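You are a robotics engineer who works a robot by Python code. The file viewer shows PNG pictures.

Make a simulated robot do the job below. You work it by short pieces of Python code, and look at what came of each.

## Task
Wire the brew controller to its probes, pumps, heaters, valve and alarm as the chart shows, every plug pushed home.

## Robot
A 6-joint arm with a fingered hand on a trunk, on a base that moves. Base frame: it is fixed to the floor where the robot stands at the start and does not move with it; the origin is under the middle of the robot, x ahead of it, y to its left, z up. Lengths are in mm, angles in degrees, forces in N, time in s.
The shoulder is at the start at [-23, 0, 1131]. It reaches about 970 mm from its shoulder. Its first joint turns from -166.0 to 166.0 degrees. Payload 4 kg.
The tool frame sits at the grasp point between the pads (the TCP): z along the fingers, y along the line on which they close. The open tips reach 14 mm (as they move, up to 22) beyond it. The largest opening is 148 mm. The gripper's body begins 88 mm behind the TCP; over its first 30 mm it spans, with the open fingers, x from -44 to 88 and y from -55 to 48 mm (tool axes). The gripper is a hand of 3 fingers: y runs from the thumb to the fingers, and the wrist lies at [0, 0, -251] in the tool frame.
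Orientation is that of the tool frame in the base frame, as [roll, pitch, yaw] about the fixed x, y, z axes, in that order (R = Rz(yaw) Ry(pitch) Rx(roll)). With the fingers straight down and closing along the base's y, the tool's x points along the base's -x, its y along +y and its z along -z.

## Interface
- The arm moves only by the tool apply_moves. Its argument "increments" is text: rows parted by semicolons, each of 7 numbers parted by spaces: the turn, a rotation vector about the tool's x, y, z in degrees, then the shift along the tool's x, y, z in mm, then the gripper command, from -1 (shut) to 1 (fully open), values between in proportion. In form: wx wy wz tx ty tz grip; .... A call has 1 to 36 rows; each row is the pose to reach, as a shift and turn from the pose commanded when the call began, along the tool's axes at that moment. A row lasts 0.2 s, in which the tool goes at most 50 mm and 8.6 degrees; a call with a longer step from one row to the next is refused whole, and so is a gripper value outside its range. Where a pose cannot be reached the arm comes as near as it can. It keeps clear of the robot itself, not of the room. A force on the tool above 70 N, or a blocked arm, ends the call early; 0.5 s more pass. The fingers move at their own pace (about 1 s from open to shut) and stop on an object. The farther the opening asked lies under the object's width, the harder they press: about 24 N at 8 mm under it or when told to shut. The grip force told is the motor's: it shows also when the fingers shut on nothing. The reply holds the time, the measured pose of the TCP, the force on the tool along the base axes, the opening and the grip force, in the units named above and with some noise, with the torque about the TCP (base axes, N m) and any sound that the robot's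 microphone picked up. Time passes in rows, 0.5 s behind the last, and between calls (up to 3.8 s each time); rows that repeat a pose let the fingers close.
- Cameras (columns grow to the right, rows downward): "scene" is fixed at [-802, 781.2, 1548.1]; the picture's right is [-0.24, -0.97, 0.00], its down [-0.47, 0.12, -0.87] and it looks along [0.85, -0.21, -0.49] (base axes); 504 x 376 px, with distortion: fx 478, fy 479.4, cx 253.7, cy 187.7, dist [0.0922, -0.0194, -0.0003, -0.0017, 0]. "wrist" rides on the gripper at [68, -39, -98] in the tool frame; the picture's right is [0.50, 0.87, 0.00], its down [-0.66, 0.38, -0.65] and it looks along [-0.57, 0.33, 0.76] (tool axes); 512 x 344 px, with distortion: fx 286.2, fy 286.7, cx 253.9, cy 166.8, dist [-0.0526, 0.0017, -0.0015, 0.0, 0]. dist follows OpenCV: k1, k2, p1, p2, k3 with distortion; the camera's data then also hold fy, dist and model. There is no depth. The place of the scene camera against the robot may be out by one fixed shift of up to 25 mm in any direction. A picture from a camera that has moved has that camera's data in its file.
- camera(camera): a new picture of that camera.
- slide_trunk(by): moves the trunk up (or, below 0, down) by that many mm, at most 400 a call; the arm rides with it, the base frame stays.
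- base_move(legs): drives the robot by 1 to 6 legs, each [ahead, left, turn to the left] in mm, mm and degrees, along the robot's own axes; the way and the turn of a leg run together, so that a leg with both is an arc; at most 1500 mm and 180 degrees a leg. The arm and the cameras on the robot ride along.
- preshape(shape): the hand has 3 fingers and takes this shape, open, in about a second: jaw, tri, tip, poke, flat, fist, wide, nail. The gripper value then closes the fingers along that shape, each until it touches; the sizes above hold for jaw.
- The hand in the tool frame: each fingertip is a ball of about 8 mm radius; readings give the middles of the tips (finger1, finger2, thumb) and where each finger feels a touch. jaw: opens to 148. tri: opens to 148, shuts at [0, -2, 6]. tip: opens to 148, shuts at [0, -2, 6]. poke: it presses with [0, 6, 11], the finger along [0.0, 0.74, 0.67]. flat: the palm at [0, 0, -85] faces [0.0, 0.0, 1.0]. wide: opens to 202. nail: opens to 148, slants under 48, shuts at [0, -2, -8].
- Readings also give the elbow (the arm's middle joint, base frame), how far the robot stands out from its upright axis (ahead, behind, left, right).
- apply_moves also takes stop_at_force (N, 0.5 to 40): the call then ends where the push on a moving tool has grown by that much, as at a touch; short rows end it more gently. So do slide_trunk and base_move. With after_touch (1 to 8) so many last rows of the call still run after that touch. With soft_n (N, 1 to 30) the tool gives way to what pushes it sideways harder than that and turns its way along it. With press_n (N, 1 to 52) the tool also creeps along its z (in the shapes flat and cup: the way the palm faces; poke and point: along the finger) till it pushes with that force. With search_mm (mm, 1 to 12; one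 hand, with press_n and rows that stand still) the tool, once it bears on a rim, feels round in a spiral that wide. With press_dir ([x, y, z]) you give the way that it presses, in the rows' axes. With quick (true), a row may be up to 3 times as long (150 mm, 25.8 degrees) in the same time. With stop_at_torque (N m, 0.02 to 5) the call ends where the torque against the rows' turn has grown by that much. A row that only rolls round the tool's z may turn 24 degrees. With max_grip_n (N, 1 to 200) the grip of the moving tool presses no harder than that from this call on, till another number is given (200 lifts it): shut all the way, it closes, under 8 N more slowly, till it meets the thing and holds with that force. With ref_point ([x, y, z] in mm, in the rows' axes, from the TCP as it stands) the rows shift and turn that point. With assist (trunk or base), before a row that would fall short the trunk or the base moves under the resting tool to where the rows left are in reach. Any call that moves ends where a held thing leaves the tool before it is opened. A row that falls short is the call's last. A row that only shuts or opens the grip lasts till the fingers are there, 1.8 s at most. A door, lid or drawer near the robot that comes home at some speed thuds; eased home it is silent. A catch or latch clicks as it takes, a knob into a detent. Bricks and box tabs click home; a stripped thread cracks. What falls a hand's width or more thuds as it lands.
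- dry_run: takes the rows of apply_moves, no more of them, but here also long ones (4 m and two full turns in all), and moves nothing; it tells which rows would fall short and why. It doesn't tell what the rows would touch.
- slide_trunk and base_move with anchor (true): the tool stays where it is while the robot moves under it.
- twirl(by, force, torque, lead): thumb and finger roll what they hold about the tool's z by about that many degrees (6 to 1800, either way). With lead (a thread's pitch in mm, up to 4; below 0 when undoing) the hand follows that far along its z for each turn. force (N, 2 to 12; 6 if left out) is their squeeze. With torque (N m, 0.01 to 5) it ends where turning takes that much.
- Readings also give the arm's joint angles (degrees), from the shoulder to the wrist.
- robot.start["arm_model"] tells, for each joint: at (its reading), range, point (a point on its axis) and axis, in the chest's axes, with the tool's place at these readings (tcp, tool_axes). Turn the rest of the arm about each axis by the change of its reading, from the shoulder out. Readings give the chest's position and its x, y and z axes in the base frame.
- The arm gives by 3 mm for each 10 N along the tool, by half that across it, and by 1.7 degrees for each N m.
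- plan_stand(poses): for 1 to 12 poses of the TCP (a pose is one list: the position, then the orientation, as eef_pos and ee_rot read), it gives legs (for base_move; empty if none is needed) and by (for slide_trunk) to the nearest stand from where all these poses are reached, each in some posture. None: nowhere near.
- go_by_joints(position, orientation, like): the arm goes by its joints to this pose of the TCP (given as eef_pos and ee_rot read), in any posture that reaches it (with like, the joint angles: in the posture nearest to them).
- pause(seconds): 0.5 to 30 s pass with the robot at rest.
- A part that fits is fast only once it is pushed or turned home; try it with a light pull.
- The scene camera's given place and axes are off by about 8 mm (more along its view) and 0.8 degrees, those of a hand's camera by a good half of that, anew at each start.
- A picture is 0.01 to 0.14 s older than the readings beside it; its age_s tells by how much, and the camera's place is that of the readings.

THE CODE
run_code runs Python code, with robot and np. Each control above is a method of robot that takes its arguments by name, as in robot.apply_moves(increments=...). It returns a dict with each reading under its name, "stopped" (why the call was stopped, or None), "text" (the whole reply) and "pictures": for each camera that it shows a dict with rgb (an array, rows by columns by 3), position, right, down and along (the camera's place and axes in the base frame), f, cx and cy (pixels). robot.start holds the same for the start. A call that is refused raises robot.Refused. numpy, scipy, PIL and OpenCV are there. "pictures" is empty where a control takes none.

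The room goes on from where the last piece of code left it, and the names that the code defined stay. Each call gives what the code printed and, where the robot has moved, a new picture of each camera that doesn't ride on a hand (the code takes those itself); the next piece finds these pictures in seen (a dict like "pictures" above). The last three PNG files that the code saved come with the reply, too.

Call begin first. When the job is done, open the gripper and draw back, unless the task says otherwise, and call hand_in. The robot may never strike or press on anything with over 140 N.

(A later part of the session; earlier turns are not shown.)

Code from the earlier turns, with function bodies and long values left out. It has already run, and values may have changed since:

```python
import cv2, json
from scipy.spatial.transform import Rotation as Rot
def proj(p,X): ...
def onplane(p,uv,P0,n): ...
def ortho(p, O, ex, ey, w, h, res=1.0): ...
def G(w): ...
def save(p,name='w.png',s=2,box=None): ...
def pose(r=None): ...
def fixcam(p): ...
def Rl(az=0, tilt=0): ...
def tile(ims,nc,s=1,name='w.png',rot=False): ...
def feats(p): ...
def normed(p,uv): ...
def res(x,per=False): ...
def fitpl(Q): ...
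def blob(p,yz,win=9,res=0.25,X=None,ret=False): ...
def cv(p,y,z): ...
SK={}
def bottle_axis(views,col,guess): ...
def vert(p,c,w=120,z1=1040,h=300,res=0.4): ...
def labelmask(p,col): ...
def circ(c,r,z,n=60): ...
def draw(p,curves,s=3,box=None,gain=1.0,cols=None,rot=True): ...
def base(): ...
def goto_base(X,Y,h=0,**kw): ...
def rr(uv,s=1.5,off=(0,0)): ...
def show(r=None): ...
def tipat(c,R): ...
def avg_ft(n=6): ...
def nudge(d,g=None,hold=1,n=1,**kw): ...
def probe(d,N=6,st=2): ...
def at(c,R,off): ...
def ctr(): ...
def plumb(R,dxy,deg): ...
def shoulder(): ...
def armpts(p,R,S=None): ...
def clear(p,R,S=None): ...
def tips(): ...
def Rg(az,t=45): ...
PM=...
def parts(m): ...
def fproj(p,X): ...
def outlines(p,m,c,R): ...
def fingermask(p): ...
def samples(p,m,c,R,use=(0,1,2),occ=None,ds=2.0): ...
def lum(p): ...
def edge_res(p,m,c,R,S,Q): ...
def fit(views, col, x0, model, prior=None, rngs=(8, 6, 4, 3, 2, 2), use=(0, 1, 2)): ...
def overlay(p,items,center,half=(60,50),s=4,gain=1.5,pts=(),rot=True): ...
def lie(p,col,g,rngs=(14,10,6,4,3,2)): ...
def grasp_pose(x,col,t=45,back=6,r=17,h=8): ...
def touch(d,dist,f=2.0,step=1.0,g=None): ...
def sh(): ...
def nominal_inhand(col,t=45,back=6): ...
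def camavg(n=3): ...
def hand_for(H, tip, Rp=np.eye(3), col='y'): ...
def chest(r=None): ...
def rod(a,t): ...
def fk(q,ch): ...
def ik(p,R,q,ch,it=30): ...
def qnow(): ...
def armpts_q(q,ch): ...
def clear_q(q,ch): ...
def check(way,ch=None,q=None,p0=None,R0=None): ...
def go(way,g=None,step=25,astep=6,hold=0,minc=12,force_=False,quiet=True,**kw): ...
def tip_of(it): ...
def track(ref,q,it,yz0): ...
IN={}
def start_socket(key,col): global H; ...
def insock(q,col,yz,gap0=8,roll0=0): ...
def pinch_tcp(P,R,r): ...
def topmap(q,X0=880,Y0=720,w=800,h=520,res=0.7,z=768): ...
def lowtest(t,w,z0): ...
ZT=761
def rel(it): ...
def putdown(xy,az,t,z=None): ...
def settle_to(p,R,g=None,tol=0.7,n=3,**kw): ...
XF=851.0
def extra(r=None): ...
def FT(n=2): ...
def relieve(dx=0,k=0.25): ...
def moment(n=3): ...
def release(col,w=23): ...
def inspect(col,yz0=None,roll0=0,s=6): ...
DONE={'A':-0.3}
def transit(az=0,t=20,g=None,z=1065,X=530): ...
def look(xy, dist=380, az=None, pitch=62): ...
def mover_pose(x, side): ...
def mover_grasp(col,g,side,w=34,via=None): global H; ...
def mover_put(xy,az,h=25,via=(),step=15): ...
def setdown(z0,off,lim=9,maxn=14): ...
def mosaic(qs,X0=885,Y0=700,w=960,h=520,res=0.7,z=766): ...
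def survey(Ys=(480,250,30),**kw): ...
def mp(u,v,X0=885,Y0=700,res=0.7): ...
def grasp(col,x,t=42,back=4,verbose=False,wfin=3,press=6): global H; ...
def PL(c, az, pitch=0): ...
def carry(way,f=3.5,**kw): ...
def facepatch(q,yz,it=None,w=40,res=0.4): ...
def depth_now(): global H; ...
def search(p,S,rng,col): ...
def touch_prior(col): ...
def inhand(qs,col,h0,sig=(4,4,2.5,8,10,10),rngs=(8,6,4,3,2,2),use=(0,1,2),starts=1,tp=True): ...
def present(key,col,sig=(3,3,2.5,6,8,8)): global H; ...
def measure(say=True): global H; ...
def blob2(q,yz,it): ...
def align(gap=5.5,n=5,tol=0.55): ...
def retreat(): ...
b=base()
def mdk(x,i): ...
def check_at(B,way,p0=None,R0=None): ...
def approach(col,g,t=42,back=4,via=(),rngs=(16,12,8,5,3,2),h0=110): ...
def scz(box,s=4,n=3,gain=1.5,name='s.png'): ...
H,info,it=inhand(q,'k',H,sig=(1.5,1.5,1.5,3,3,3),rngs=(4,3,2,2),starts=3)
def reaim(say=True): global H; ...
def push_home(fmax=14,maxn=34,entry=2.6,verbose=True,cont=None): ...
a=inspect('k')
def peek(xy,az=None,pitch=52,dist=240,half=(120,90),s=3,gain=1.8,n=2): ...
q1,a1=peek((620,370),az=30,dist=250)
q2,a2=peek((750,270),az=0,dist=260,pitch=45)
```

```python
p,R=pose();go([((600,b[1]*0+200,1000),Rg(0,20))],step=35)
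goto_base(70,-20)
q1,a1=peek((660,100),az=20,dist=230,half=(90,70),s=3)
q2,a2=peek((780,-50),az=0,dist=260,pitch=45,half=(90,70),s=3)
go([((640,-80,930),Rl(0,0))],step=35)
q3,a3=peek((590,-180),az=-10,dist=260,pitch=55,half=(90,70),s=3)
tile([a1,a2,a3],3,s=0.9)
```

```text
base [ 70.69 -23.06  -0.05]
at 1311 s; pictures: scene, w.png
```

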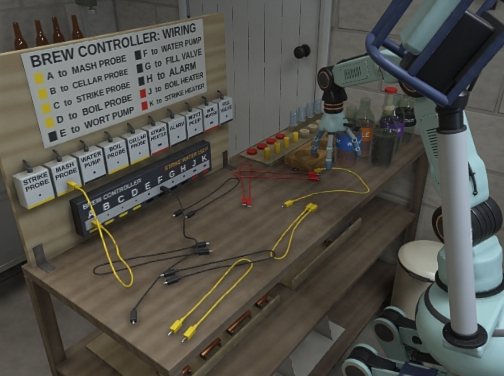

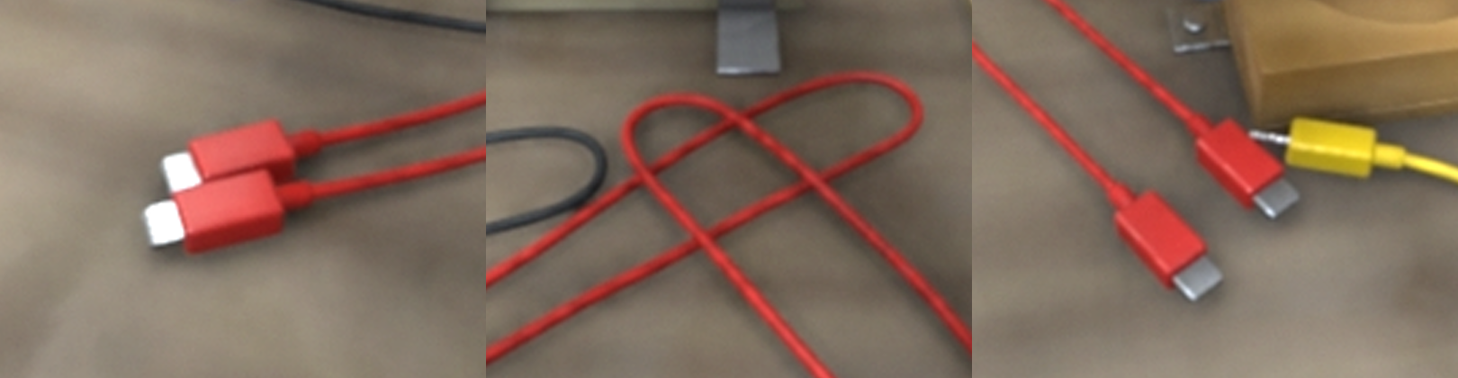

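```python
p,R=pose();go([((560,-80,950),Rl(10,0))],step=35)
x0=lie(q3,'r',(570,-159,210))[0];print(x0)
pg,R=grasp_pose(x0,'r',42,4,r=17,h=9)
via=[((560,-100,900),Rg(120,10)),((560,-140,860),Rg(190,25))]
for B in((108,-30),(108,40),(90,-30)):
    print(B,check_at(B,via+[(pg+[0,0,70],R),(pg,R)]))
```

```text
[ 570.26 -160.02  209.91]
(108, -30) {'panel': 63, 'table': 12, 'lim': 8, 'j6': 79, 'err': np.float64(0.0), 'q': array([   4.,   35.,   68.,  -22.,   98., -151.])}
(108, 40) {'panel': 63, 'table': 12, 'lim': 10, 'j6': 81, 'err': np.float64(0.0), 'q': array([  11.,   37.,   65.,  -24.,   97., -157.])}
(90, -30) {'panel': 63, 'table': 12, 'lim': 5, 'j6': 81, 'err': np.float64(0.0), 'q': array([   4.,   38.,   62.,  -22.,  101., -152.])}
at 1312 s; pictures: scene
```

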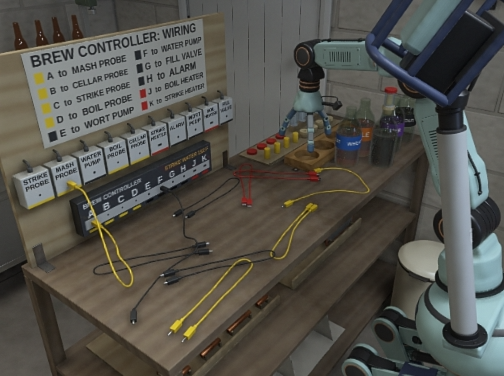

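```python
goto_base(108,10)
x,a=approach('r',x0,via=via,h0=70,rngs=(10,8,5,3,2));save(a,s=1.2)
```

```text
base [107.97  13.62  -0.15]
far [ 570.76 -160.1   210.32] 0.73 0.31
near [ 569.39 -160.5   210.34] 0.81 0.47
at 1319 s; pictures: scene, w.png
```

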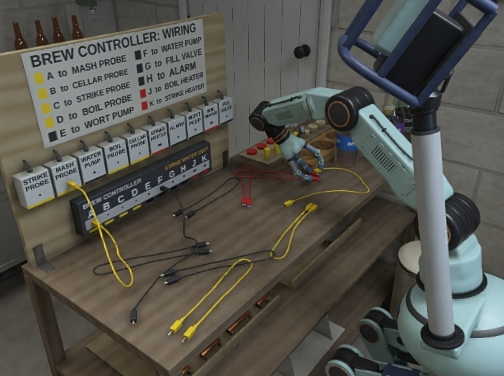

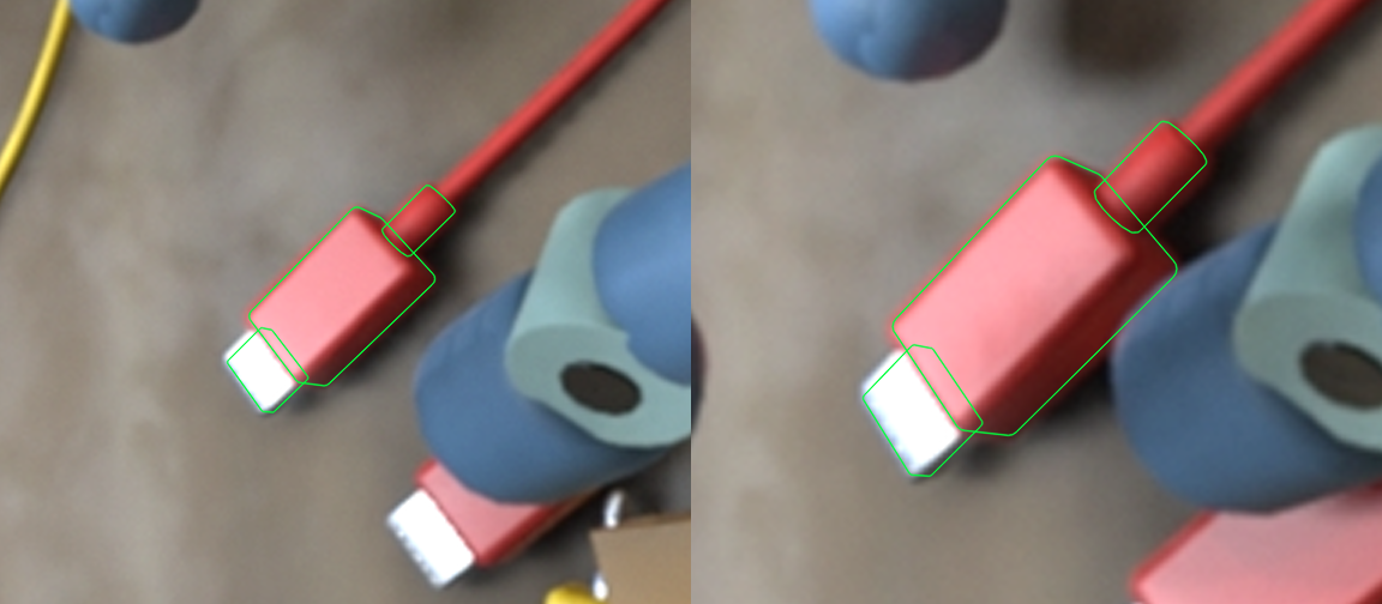

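```python
PM['r'].update(pw=12,ph=4.5)
a=grasp('r',x,back=4,verbose=True);save(a,s=1.3);print(H)
```

```text
tips [array([14.3, -0.9, 32.4]), array([ -9.7, -19.9,  10.2]), array([-10. ,  18.1,  10.5])] touch [None, None, None] F [-0.07 -0.47  0.05] w 28.6 0.1
  tips [array([13.8, -0.8, 25.1]), array([-10.2, -19.8,   2.9]), array([-10.5,  18.2,   3.2])] touch [None, None, array([-9.1, 17.3, -7.1])] F [-0.39 -0.84  0.5 ] w 28.6 0.1
  tips [array([10.1, -0.6, 22.6]), array([-10.3, -14.1,   5.1]), array([-10.6,  15.3,   5.1])] touch [None, array([-10.8,  -7.5,   4.7]), array([-10.3,   8.6,   4.9])] F [-0.18 -0.1   0.23] w 24.2 4.3
  tips [array([10.3,  0.9, 22. ]), array([ -9.5, -14.4,   4.1]), array([-8.8, 15.3,  4.5])] touch [None, array([-9.9, -6.9,  4.3]), array([-6.2, 13.6, -4.3])] F [ 0.89 -1.96  5.34] w 22.1 0.6
  tips [array([ 3.9, -1.2, 17.1]), array([ -8.1, -15.4,   3. ]), array([-8.3, 10.4,  4.1])] touch [None, array([ -8. , -10.3,   3.1]), array([-7.9,  7.4, -1.3])] F [-0.18  0.23  5.36] w 19.0 4.5
  tips [array([-5.8, -0.7, 14.7]), array([ -6.7, -15. ,   4.3]), array([-8.3, 10.6,  3.8])] touch [array([-1.3, -1.7,  6.6]), array([-8.3, -9. ,  4.4]), array([-7.8,  6.6,  1.8])] F [ 0.28 -1.01  7.8 ] w 18.7 16.6
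in hand [-0.64 -0.45 -0.31  1.36  7.25 -1.97] 0.71 0.22
  tips [array([-8.3, -0.2, 13.5]), array([ -8.2, -13.2,   2.4]), array([-8.7, 11.2,  2.8])] touch [array([-3.6,  2.1,  5.2]), array([-7.9, -9.1,  1.9]), array([-8.8,  6.6,  3.5])] F [-0.12  0.18 -0.38] w 18.3 20.2
(array([-3.23, -2.55, 12.49]), array([[ 0.55,  0.53,  0.64],
       [ 0.35, -0.85,  0.4 ],
       [ 0.76,  0.01, -0.65]]))
at 1335 s; pictures: scene, w.png
```

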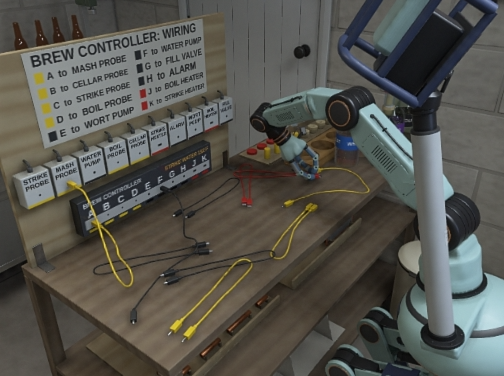

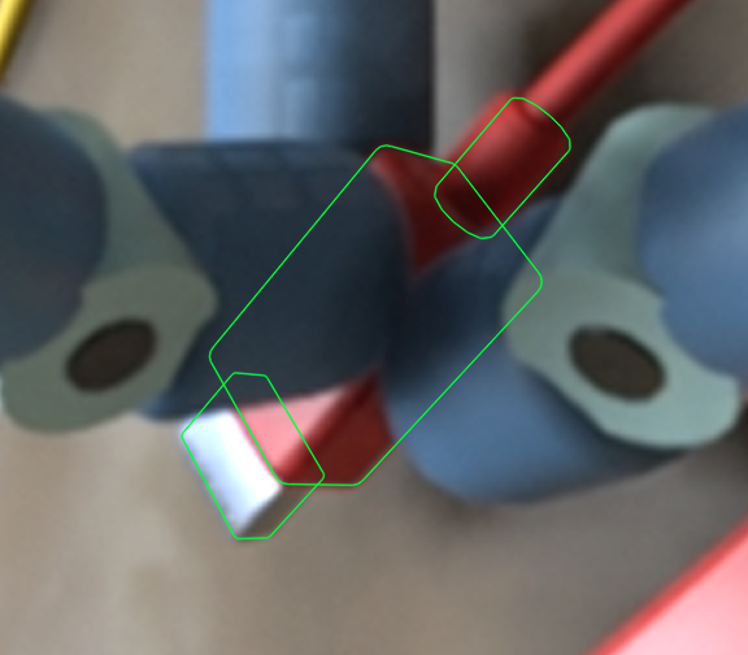

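```python
carry([PL((572,-155,820),205,25),PL((590,-110,900),160,38),PL((600,-40,980),100,38),PL((580,60,1040),50,25)],quiet=False);sh()
scz((200,130,400,260),5)
```

```text
{'air': 184, 'amber': 293, 'stout': 406, 'pale': 177, 'wheat': 79, 'panel': 81, 'table': 42, 'lim': 13, 'j6': 77, 'err': np.float64(0.0), 'q': array([ 6., -7., 83., 22., 77., -1.])}
p [ 579.91   57.86 1054.2 ] F [-0.05  0.92 -0.1 ] w 19.2 23.8 [[1.4, -0.1, -1.3], [-12.2, 6.3, 3.7], [-0.2, -14.0, 4.2]] [[-0.5, -4.5, 7.2], [-10.9, 2.8, 4.8], [-2.2, -9.7, 3.9]] {}
at 1351 s; pictures: scene, s.png
```

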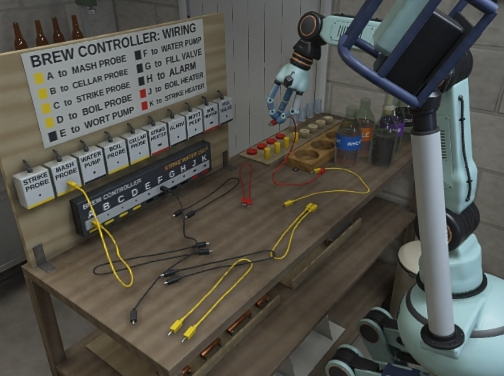

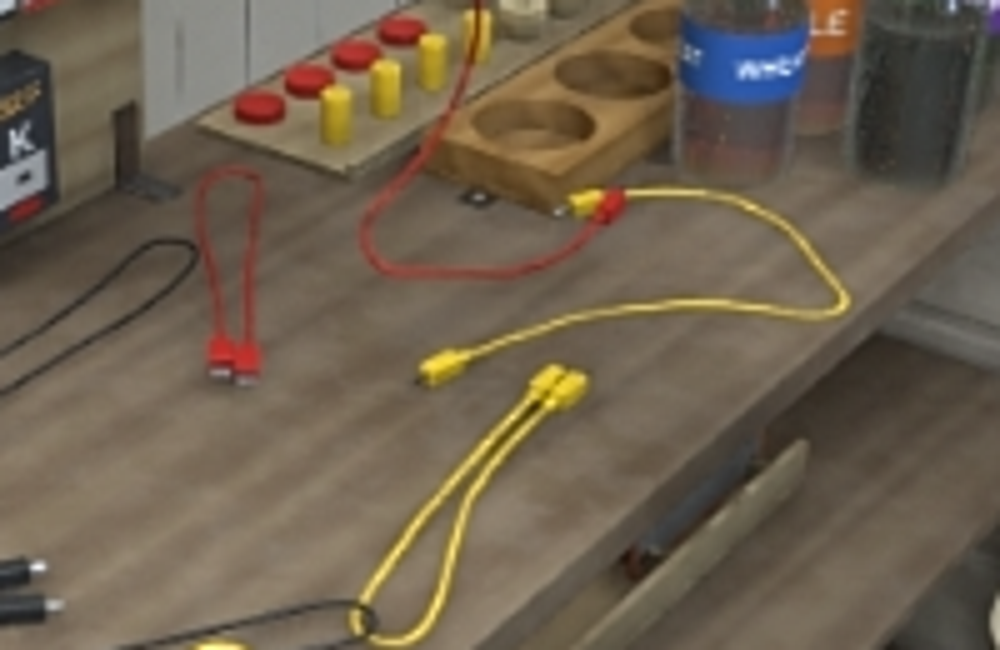

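```python
carry([PL((630,60,1040),40,20)])
goto_base(60,240,stop_at_force=4);sh()
scz((200,130,400,260),5)
```

```text
base [ 55.45 240.16  -0.05]
p [ 578.41  282.01 1051.  ] F [ 0.15 -0.62  0.9 ] w 19.2 23.6 [[1.0, -0.5, -2.3], [-12.2, 6.3, 3.7], [-0.2, -14.0, 4.2]] [[-0.7, -4.4, 5.8], [-10.3, 2.4, 4.4], [-2.3, -10.2, 3.7]] {}
at 1359 s; pictures: scene, s.png
```

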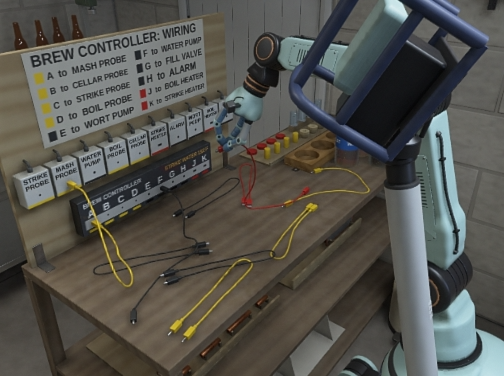

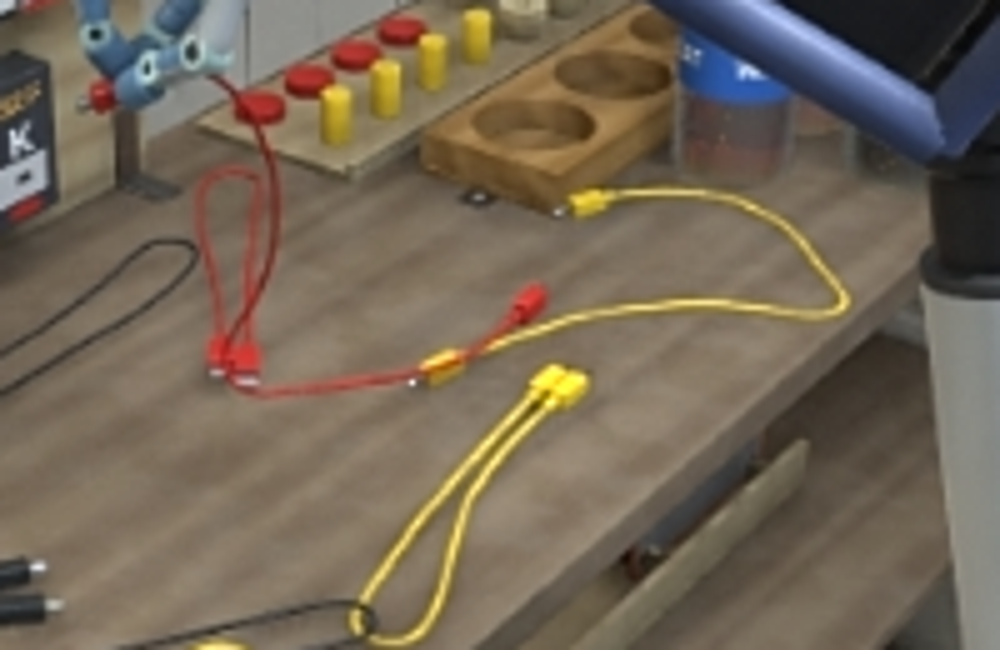

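```python
carry([PL((660,120,1070),10,20),PL((720,-30,1040),0,10)],quiet=False)
scz((200,130,400,260),4,name='s1.png')
goto_base(30,255,anchor=True)
carry([PL((760,-30,940),0,5),PL((775,30,870),0,0),PL((780,80,845),0,0)],quiet=False);sh()
scz((200,130,400,260),4)
```

```text
{'air': 365, 'amber': 496, 'stout': 603, 'pale': 386, 'wheat': 298, 'panel': 123, 'table': 285, 'lim': 40, 'j6': 65, 'err': np.float64(0.0), 'q': array([33., 23., 47., 30., 65., 23.])}
base [ 34.91 255.44  -0.15]
{'air': 322, 'amber': 459, 'stout': 566, 'pale': 360, 'wheat': 267, 'panel': 71, 'table': 83, 'lim': 35, 'j6': 22, 'err': np.float64(0.1), 'q': array([19., 26., 77., 50., 23.,  1.])}
p [773.61  78.98 856.9 ] F [ 0.06  0.08 -0.6 ] w 18.8 23.9 [[1.0, -0.5, -2.3], [-12.2, 6.3, 3.7], [-0.2, -14.0, 4.2]] [[0.2, -5.2, 6.0], [-12.5, 2.8, 3.7], [-1.7, -10.5, 3.6]] {}
at 1386 s; pictures: scene, s1.png, s.png
```

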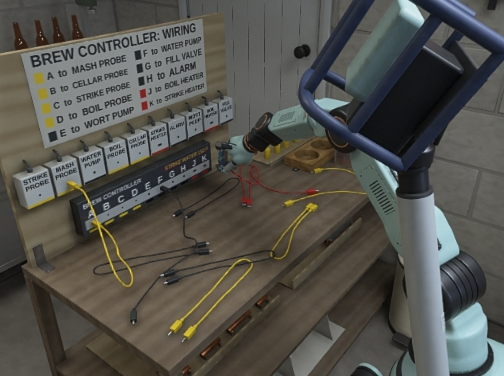

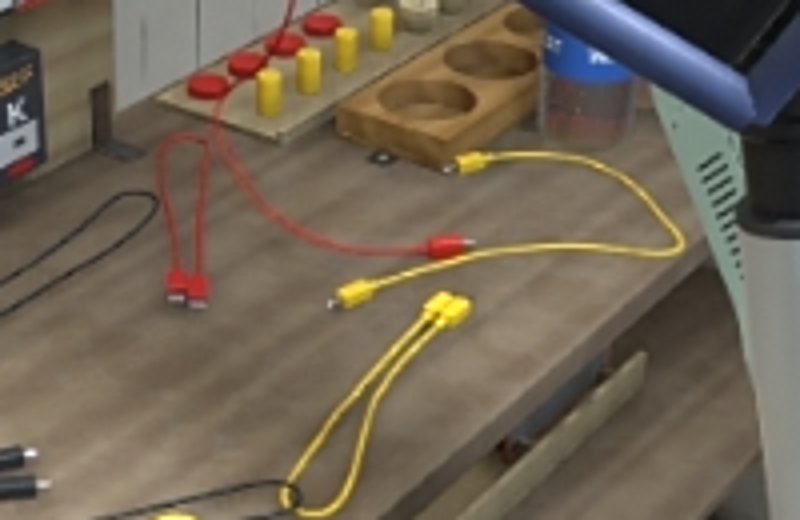

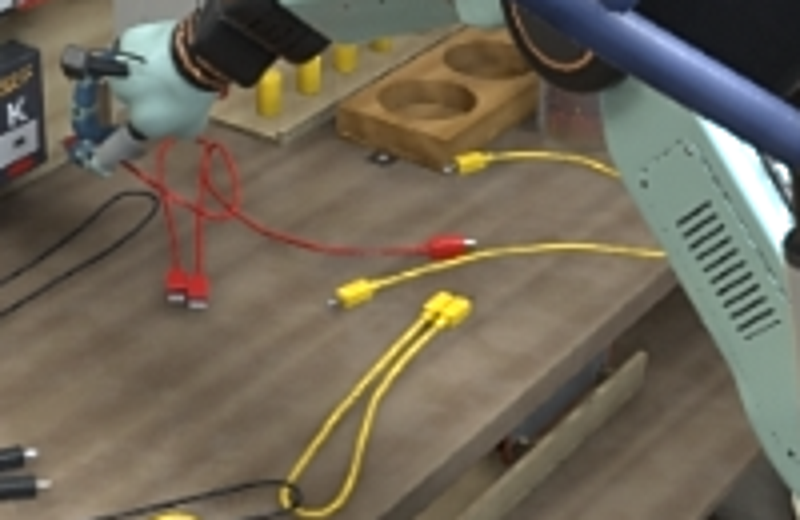

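```python
a=present('K','r');save(a,s=1.2)
q=IN['q'];o=ortho(q,[XF,SK['K'][0]+25,SK['K'][1]+18],[0,-1,0],[0,0,-1],50,36,0.1);save(np.clip(o*1.5,0,255).astype(np.uint8),'o.png',1)
```

```text
first [0.13 1.51 0.13 1.07 0.04 3.04] 0.79
hole [ 82.32 827.88] map [ 79.86 827.65] multi [-1.31  0.54  1.07 -1.11 -6.8   4.29] 0.55 0.53 sd [0.27 0.33 0.5  2.73 1.5  1.04]
  tips [array([-5.6, -0.7, 12.7]), array([ -8.7, -13.3,   3.3]), array([-6. , 10.1,  2.4])] touch [array([-2.9,  2.9,  4.9]), array([-8.7, -9.5,  2.7]), array([-6.6,  5.6,  3. ])] F [ 0.16  0.01 -0.08] w 19.2 24.3
at 1392 s; pictures: scene, w.png, o.png
```

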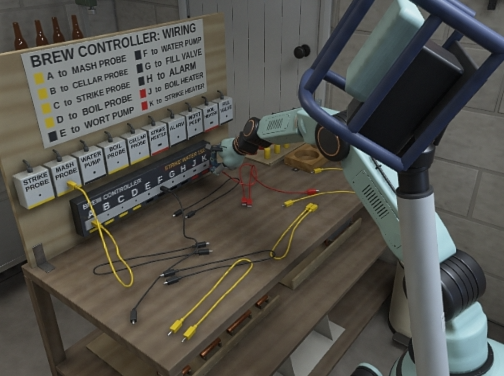

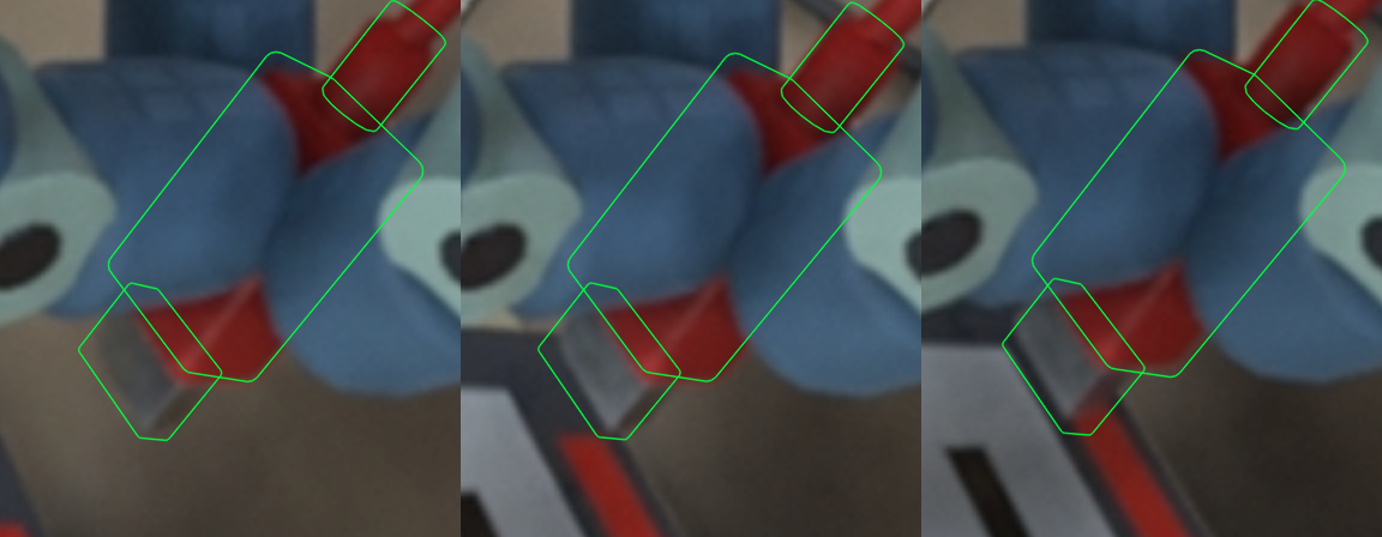

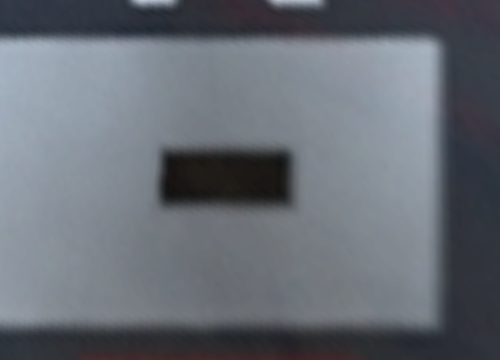

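```python
q=camavg(5);Hs=H
ims=[]
for use in((0,2),(0,1,2)):
    H2,info,it=inhand(q,'r',Hs,sig=(2,2,2,4,5,5),rngs=(5,4,3,2,2),starts=5,use=use);print(info);rel(it)
    print(Rot.from_matrix(it[2]).as_euler('ZYX',degrees=True))
    ims.append(overlay(q,[it],it[1]+[6,0,0],(48,56),6,gain=2))
ims.append(overlay(q,[],it[1]+[6,0,0],(48,56),6,gain=2))
tile(ims,3,s=0.85)
```

```text
{'n': 23, 'inl': 1.0, 'mad': 0.21, 'sd': array([0.36, 0.41, 0.7 , 3.77, 3.14, 1.99]), 'x': array([ 0.04, -0.97, -0.26, -0.38,  2.61, -1.36])}
  tips [array([-6.3,  0. , 12.7]), array([ -8.6, -12.5,   3.1]), array([-6.4, 10.9,  2.4])] touch [array([-3.2,  3.8,  5.1]), array([-8.6, -8.7,  2.5]), array([-6.9,  6.4,  3. ])] F [ 0.16  0.01 -0.08] w 19.2 24.3
[ 2.96 -4.06 -1.45]
{'n': 40, 'inl': 0.87, 'mad': 0.27, 'sd': array([0.33, 0.38, 0.61, 3.3 , 2.06, 1.36]), 'x': array([-0.06, -0.65,  0.35, -0.1 , -0.29,  0.23])}
  tips [array([-5.5, -0.1, 12.4]), array([ -8.6, -12.6,   2.9]), array([-5.9, 10.8,  2.1])] touch [array([-2.8,  3.6,  4.6]), array([-8.7, -8.8,  2.4]), array([-6.5,  6.3,  2.7])] F [ 0.16  0.01 -0.08] w 19.2 24.3
[ 4.62 -6.92 -1.33]
at 1392 s; pictures: w.png
```

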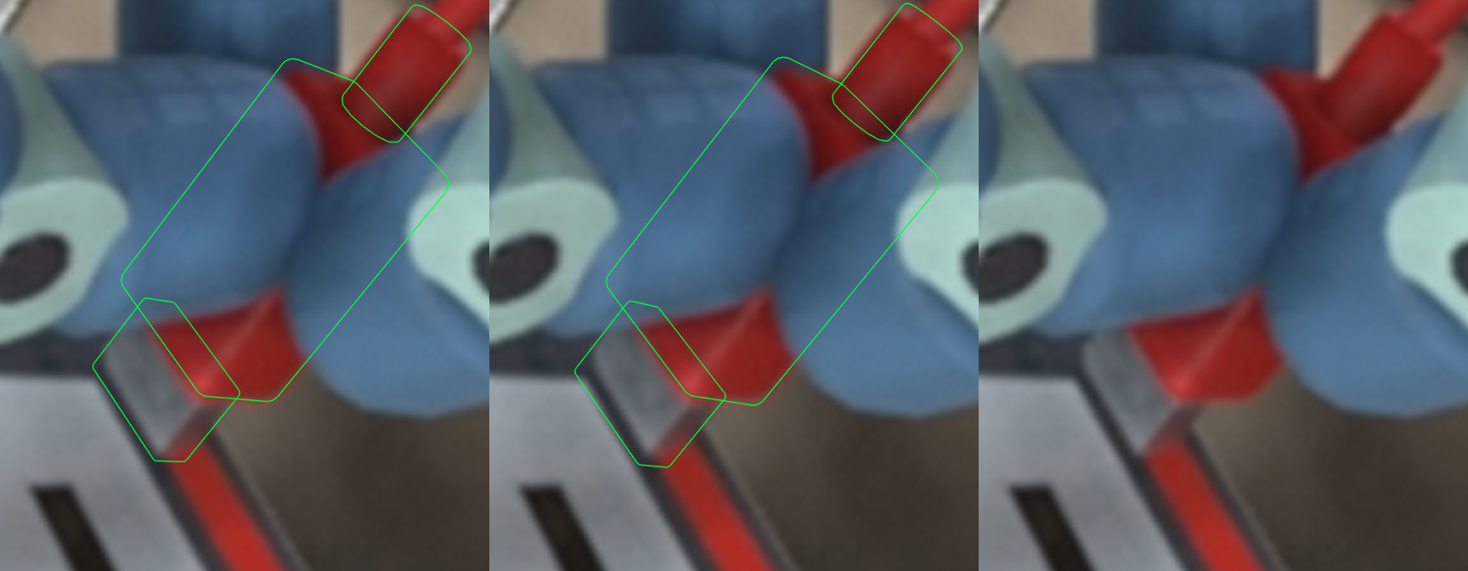

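```python
PM['r'].update(pl=8.2)
H,info,it=inhand(q,'r',Hs,sig=(2,2,2,3,4,4),rngs=(5,4,3,2,2),starts=5,use=(0,2));IN['Href']=H
a=align();sh();save(np.hstack([a,overlay(IN['q'],[],tip_of(IN['it']),(45,45),5)]),s=1.5)
```

```text
hole [ 78.59 826.79] blob tip->hole [ 9.03 -2.77 -0.22] ypr [-0.17  0.61 -0.39] inl 0.53 dx [-1.2 -0.8  0.3]
hole [ 80.96 828.17] 11.5 tip->hole [5.35 0.63 1.1 ] ypr [ 0.1   0.73 -0.38] inl 0.5 dx [-1.2 -0.4  0.1]
hole [ 81.05 828.53] 12.0 tip->hole [5.31 0.86 1.38] ypr [-0.04  0.65 -0.38] inl 0.55 dx [-1.2 -0.5  0.1]
hole [ 79.51 827.77] blob tip->hole [ 6.27 -0.84 -2.24] ypr [ 0.08  0.03 -0.28] inl 0.48 dx [0.1 0.3 0.1]
hole [ 81.12 828.27] 12.1 tip->hole [5.2  0.18 0.19] ypr [ 0.23  0.06 -0.28] inl 0.51 dx [ 0.4  0.9 -0.3]
p [818.93  78.71 838.6 ] F [ 0.17  0.57 -0.01] w 18.8 24.3 [[0.1, -0.3, -0.9], [-12.2, 6.3, 3.7], [-0.2, -14.0, 4.2]] [[-0.5, -4.6, 6.1], [-11.0, 3.3, 4.4], [-1.7, -9.5, 4.7]] {}
at 1398 s; pictures: scene, w.png
```

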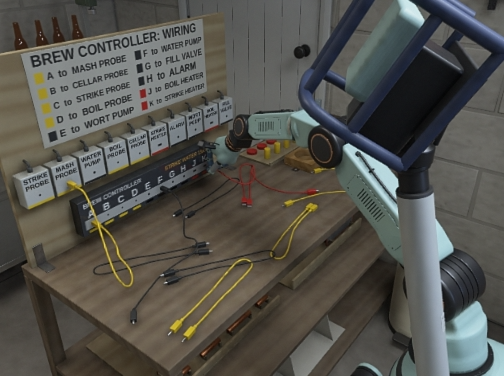

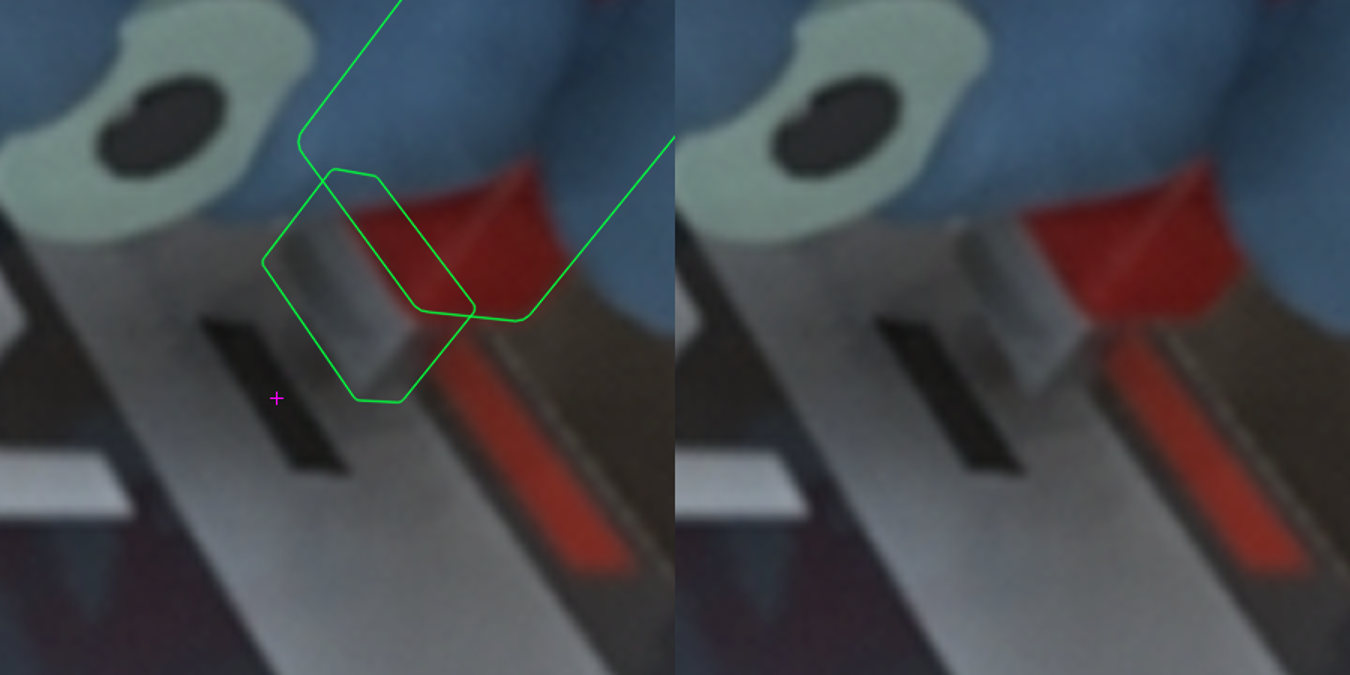

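```python
IN['d3'][0]=6.2
g=push_home();print(g);sh()
gap,inl=depth_now();print(gap,inl);t=tip_of(IN['it2'])-[6,0,0];save(np.hstack([overlay(IN['q2'],[IN['it2']],t,(45,45),5,gain=2),overlay(IN['q2'],[],t,(45,45),5,gain=2)]),s=1.5)
```

```text
-4.1 F[ 0.1 -0.3  0.3] M[12. 40.] 
-3.6 F[-0.9 -0.2  0.1] M[ 1. -5.] 
-3.6 F[-4.4 -0.8  1.2] M[21. 27.] 
met the face at depth -3.6 [-4.36 -0.83  1.2 ]
face
p [821.53  78.47 838.3 ] F [-4.36 -0.83  1.2 ] w 19.4 24.5 [[-1.3, -0.9, -3.7], [-12.2, 6.3, 3.7], [-0.2, -14.0, 4.2]] [[-2.8, -4.7, 5.4], [-11.0, 3.1, 3.8], [-1.9, -9.9, 4.5]] {}
10.922264408583146 0.88
at 1404 s; pictures: scene, w.png
```

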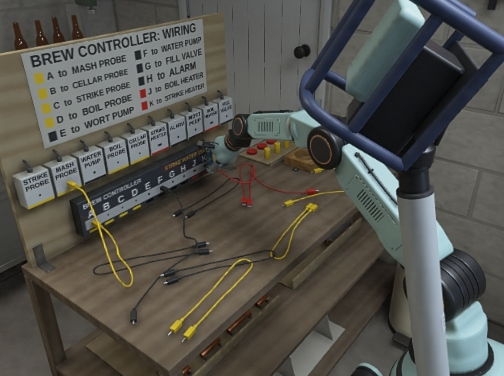

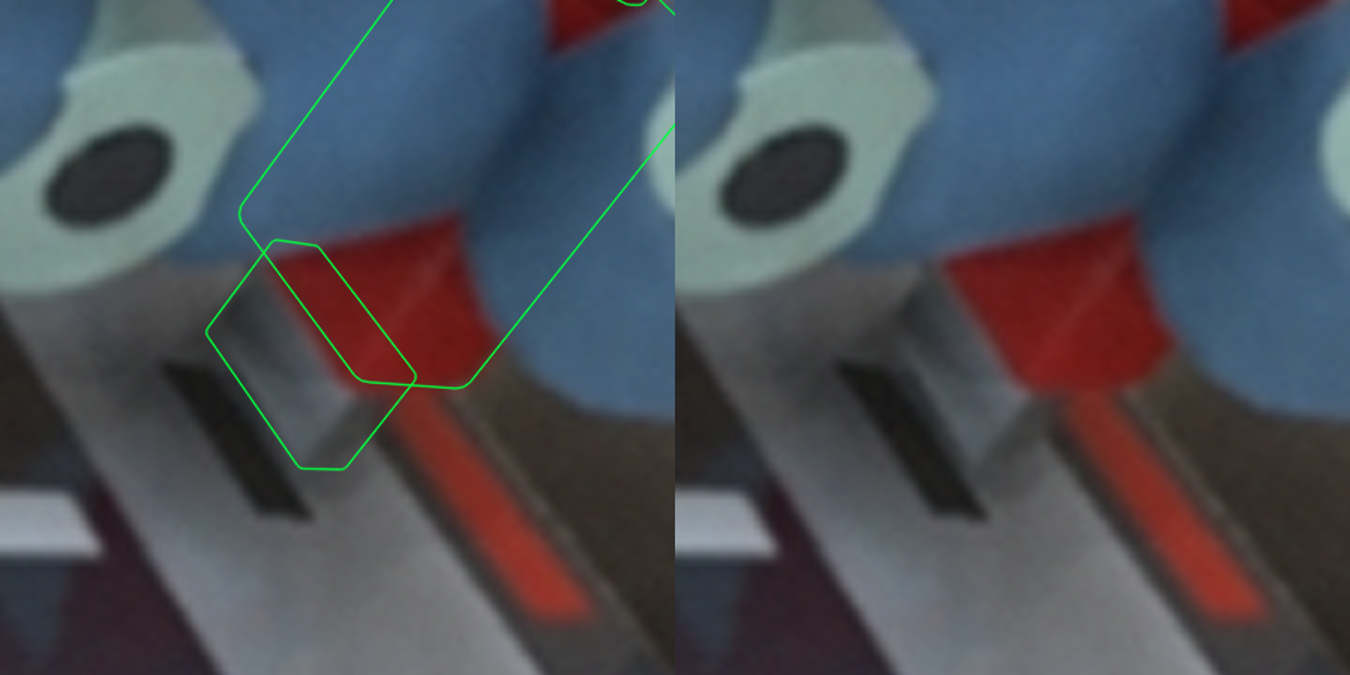

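```python
q=IN['q2'];it=IN['it2'];t=tip_of(it);print('tip',t,Rot.from_matrix(it[2]).as_euler('ZYX',degrees=True),'cam',q['position']);rel(it)
print('hole',blob2(q,IN['hole'],it))
o=q['position'];print('tip on face',o+(t-o)*(XF-o[0])/(t[0]-o[0]))
a=ortho(q,[XF,81+20,828+15],[0,-1,0],[0,0,-1],40,30,0.05);a=np.clip(a*2.2,0,255).astype(np.uint8)
for k in range(0,41,5): cv2.line(a,(k*20,0),(k*20,10),(0,255,255),1)
for k in range(0,31,5): cv2.line(a,(0,k*20),(10,k*20),(0,255,255),1)
save(a,s=1)
```

```text
tip [848.27  79.66 825.94] [ 0.16  1.68 -0.35] cam [789.49 147.21 930.31]
  tips [array([-9.3, -0.7, 13. ]), array([ -9. , -12.6,   3.9]), array([-6.6, 10.8,  3.3])] touch [array([-4.9,  1.3,  4.3]), array([-9.1, -9.2,  3.3]), array([-6.4,  6.4,  3.6])] F [-4.36 -0.83  1.2 ] w 19.4 24.5
hole [ 79.55 827.47]
tip on face [851.    76.52 821.1 ]
at 1404 s; pictures: w.png
```

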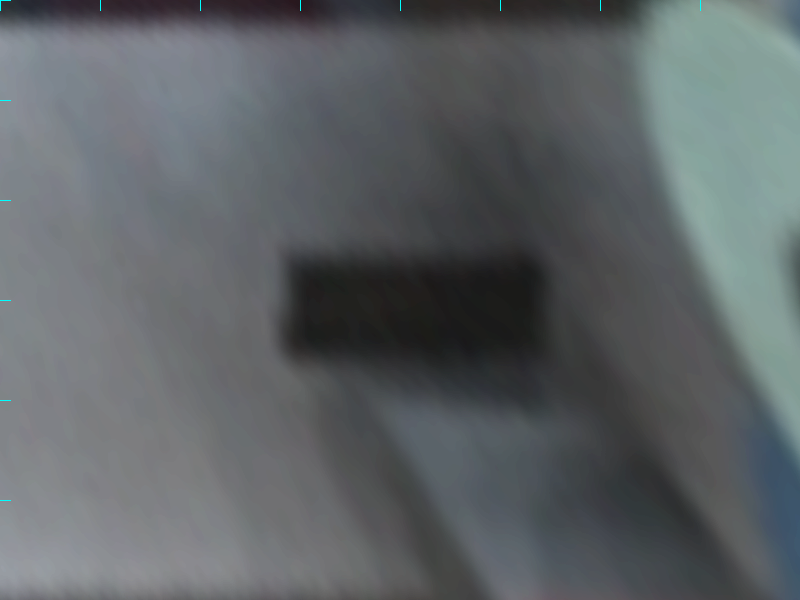

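```python
tc=tip_of(it)-[6,0,0];u_,v_=proj(q,tc);x0_=int(np.clip(u_-45,0,422));y0_=int(np.clip(v_-45,0,254))
def disp2raw(x,y,s=7.5,n=90): return np.array([x0_+n-x/s-0.5,y0_+n-y/s-0.5])
for nm,(x_,y_) in dict(pivot=(108,175),front=(20,290)).items():
    print(nm,[onplane(q,disp2raw(x_,y_),[0,Y,0],np.array([0,1.,0])).round(1) for Y in(86,89)])
F1,T1=avg_ft(10);p1=pose()[0];sh()
nudge([-3,0,0],n=3,hold=2);F2,T2=avg_ft(10);sh()
dF=F1-F2;dT=T1-T2;print(dF,dT*1000,'about hole',(dT-np.cross((np.array([XF,80,827])-p1)/1000,dF))*1000)
q3=camavg(4);save(np.hstack([overlay(q,[],tc,(80,70),4,gain=2),overlay(q3,[],tc-[3,0,0],(80,70),4,gain=2)]),s=1.1)
```

```text
pivot [array([830.,  86., 859.]), array([828. ,  89. , 862.5])]
front [array([837.4,  86. , 859.1]), array([835.1,  89. , 862.6])]
p [821.53  78.47 838.3 ] F [-4.75 -0.44  0.87] w 19.0 24.5 [[-0.1, -1.3, -3.1], [-12.2, 6.3, 3.7], [-0.2, -14.0, 4.2]] [[-2.2, -4.7, 5.2], [-11.3, 2.9, 4.0], [-1.9, -9.7, 4.2]] {}
p [821.35  78.74 838.6 ] F [ 0.27 -0.23 -0.4 ] w 19.3 23.8 [[-0.1, -1.3, -3.1], [-12.2, 6.3, 3.7], [-0.2, -14.0, 4.2]] [[-2.1, -5.1, 4.5], [-9.7, 3.7, 4.0], [-1.8, -9.9, 4.1]] {}
[-4.61 -0.33  1.07] [-4.28 43.65 -6.  ] about hole [-2.24 23.22 -3.43]
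at 1415 s; pictures: scene, w.png
```

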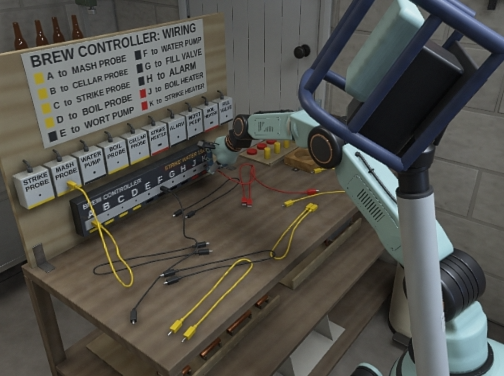

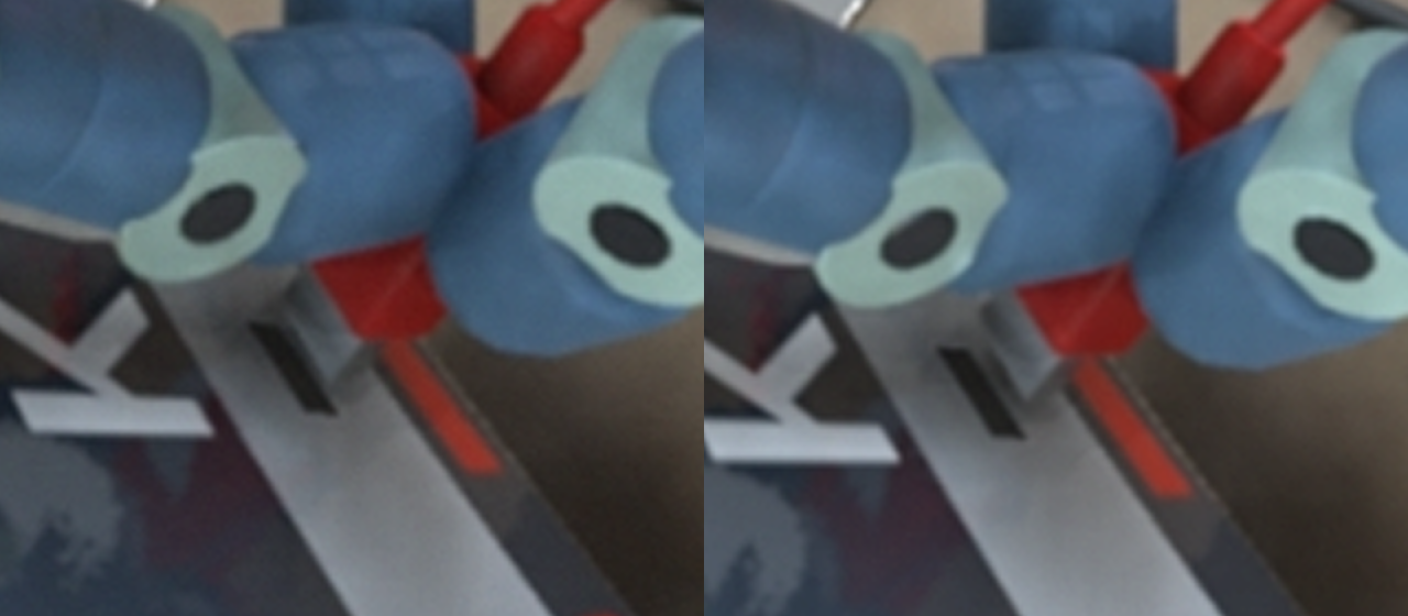

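```python
PM['r'].update(pl=9.3)
nudge([-2,0,0],hold=1);nudge([0,1.3,3.3],n=2,hold=2)
ims=[]
for i in range(6):
    nudge([1.2,0,0],hold=1);F_,T_=avg_ft(2);print(pose()[0],F_)
    if i in(1,) or F_[0]<-3 or i==5:
        q=camavg(2);ims.append(overlay(q,[],q['tcp']+q['R']@H[0]+[16,0,0],(45,45),5,gain=2))
    if F_[0]<-3: break
save(np.hstack(ims),s=1.4)
```

```text
[818.71  79.89 840.9 ] [-0.18  0.24 -0.31]
[819.16  81.3  841.4 ] [ 0.14 -0.    0.11]
[822.16  80.77 841.5 ] [-0.48 -0.04  0.1 ]
[822.46  80.66 842.  ] [-2.93  0.1   0.39]
[822.36  81.36 841.4 ] [-3.45  0.19  0.42]
at 1427 s; pictures: scene, w.png
```

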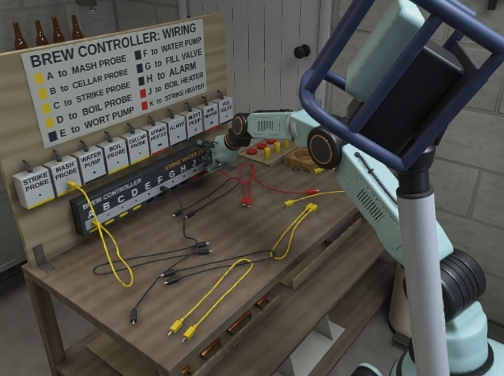

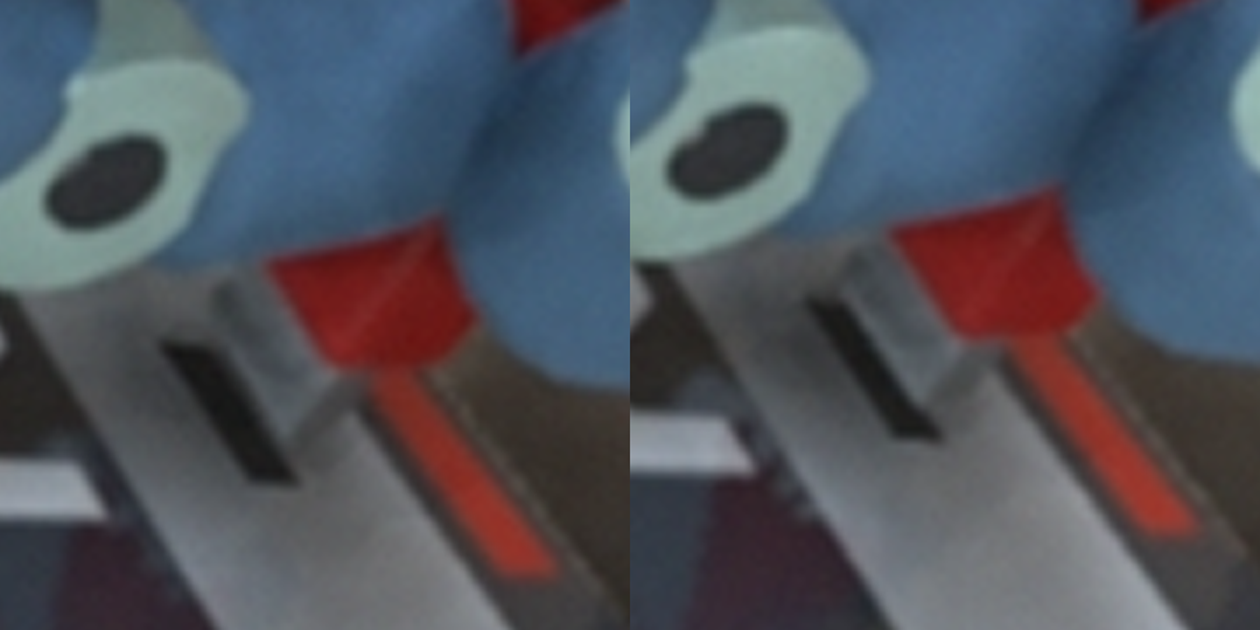

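```python
def tryin(dy,dz,back=3.5,n=7,f=3,show=True):
    nudge([-back,0,0],n=2,hold=1);nudge([0,dy,dz],n=2,hold=2)
    for i in range(n):
        nudge([1.2,0,0],hold=1);F_,T_=avg_ft(2);print(pose()[0],F_)
        if F_[0]<-f: break
    q=camavg(3);return overlay(q,[],q['tcp']+q['R']@H[0]+[16,0,0],(45,45),5,gain=2)
a=tryin(1.3,3.0);save(a,s=1.6);sh()
```

```text
[822.    81.39 845.  ] [-0.22  0.61 -0.42]
[822.57  79.82 845.2 ] [-2.23  0.35  0.26]
[822.77  79.92 845.1 ] [-3.73  0.9   0.75]
p [822.77  79.92 845.1 ] F [-3.68  0.87  0.84] w 19.0 23.5 [[0.1, -1.6, -3.5], [-13.1, 7.2, 3.4], [-0.2, -14.0, 4.2]] [[-4.0, -5.3, 5.9], [-10.5, 2.9, 4.7], [-2.4, -9.8, 4.4]] {}
at 1435 s; pictures: scene, w.png
```

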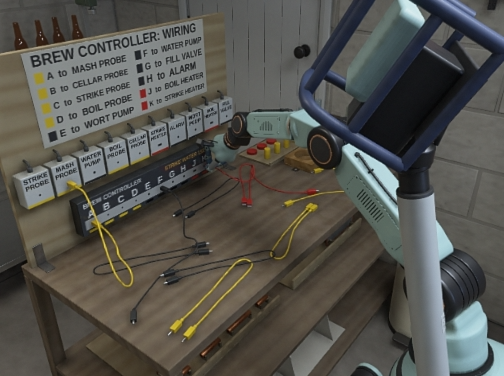

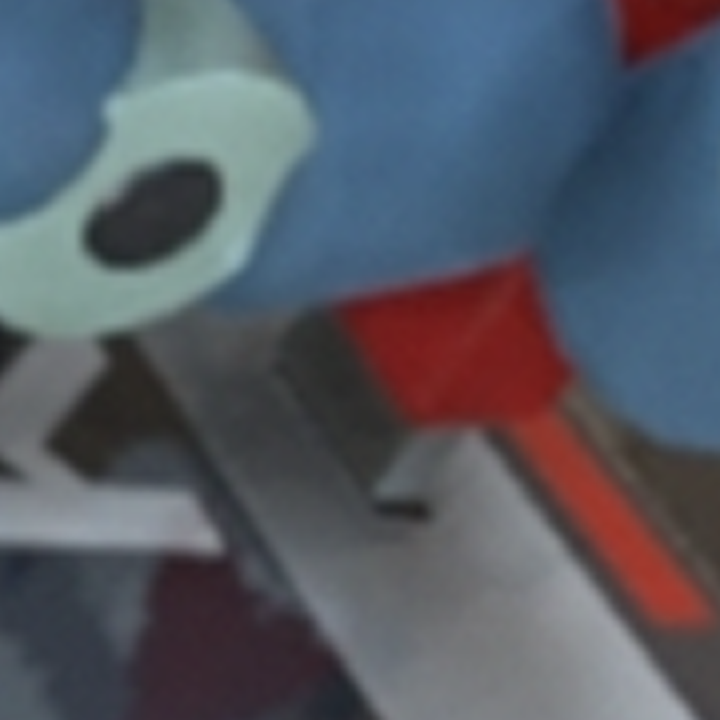

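```python
a=tryin(1.2,-0.2,back=3,n=7,f=5);save(a,s=1.6);sh()
```

```text
[822.    84.17 845.3 ] [-0.82 -0.45  0.21]
[823.22  82.97 844.6 ] [-1.86 -0.82  0.57]
[824.9   82.69 845.3 ] [-3.15 -0.02  0.69]
[825.05  82.07 845.9 ] [-4.59  0.05  0.92]
[825.35  81.97 845.6 ] [-7.08  0.28  1.72]
p [825.35  81.97 845.6 ] F [-7.1   0.22  1.51] w 19.3 23.7 [[0.1, -1.6, -3.5], [-13.1, 7.2, 3.4], [-0.2, -14.0, 4.2]] [[-1.8, -4.3, 5.2], [-11.1, 3.0, 3.8], [-2.2, -10.0, 3.6]] {}
at 1447 s; pictures: scene, w.png
```

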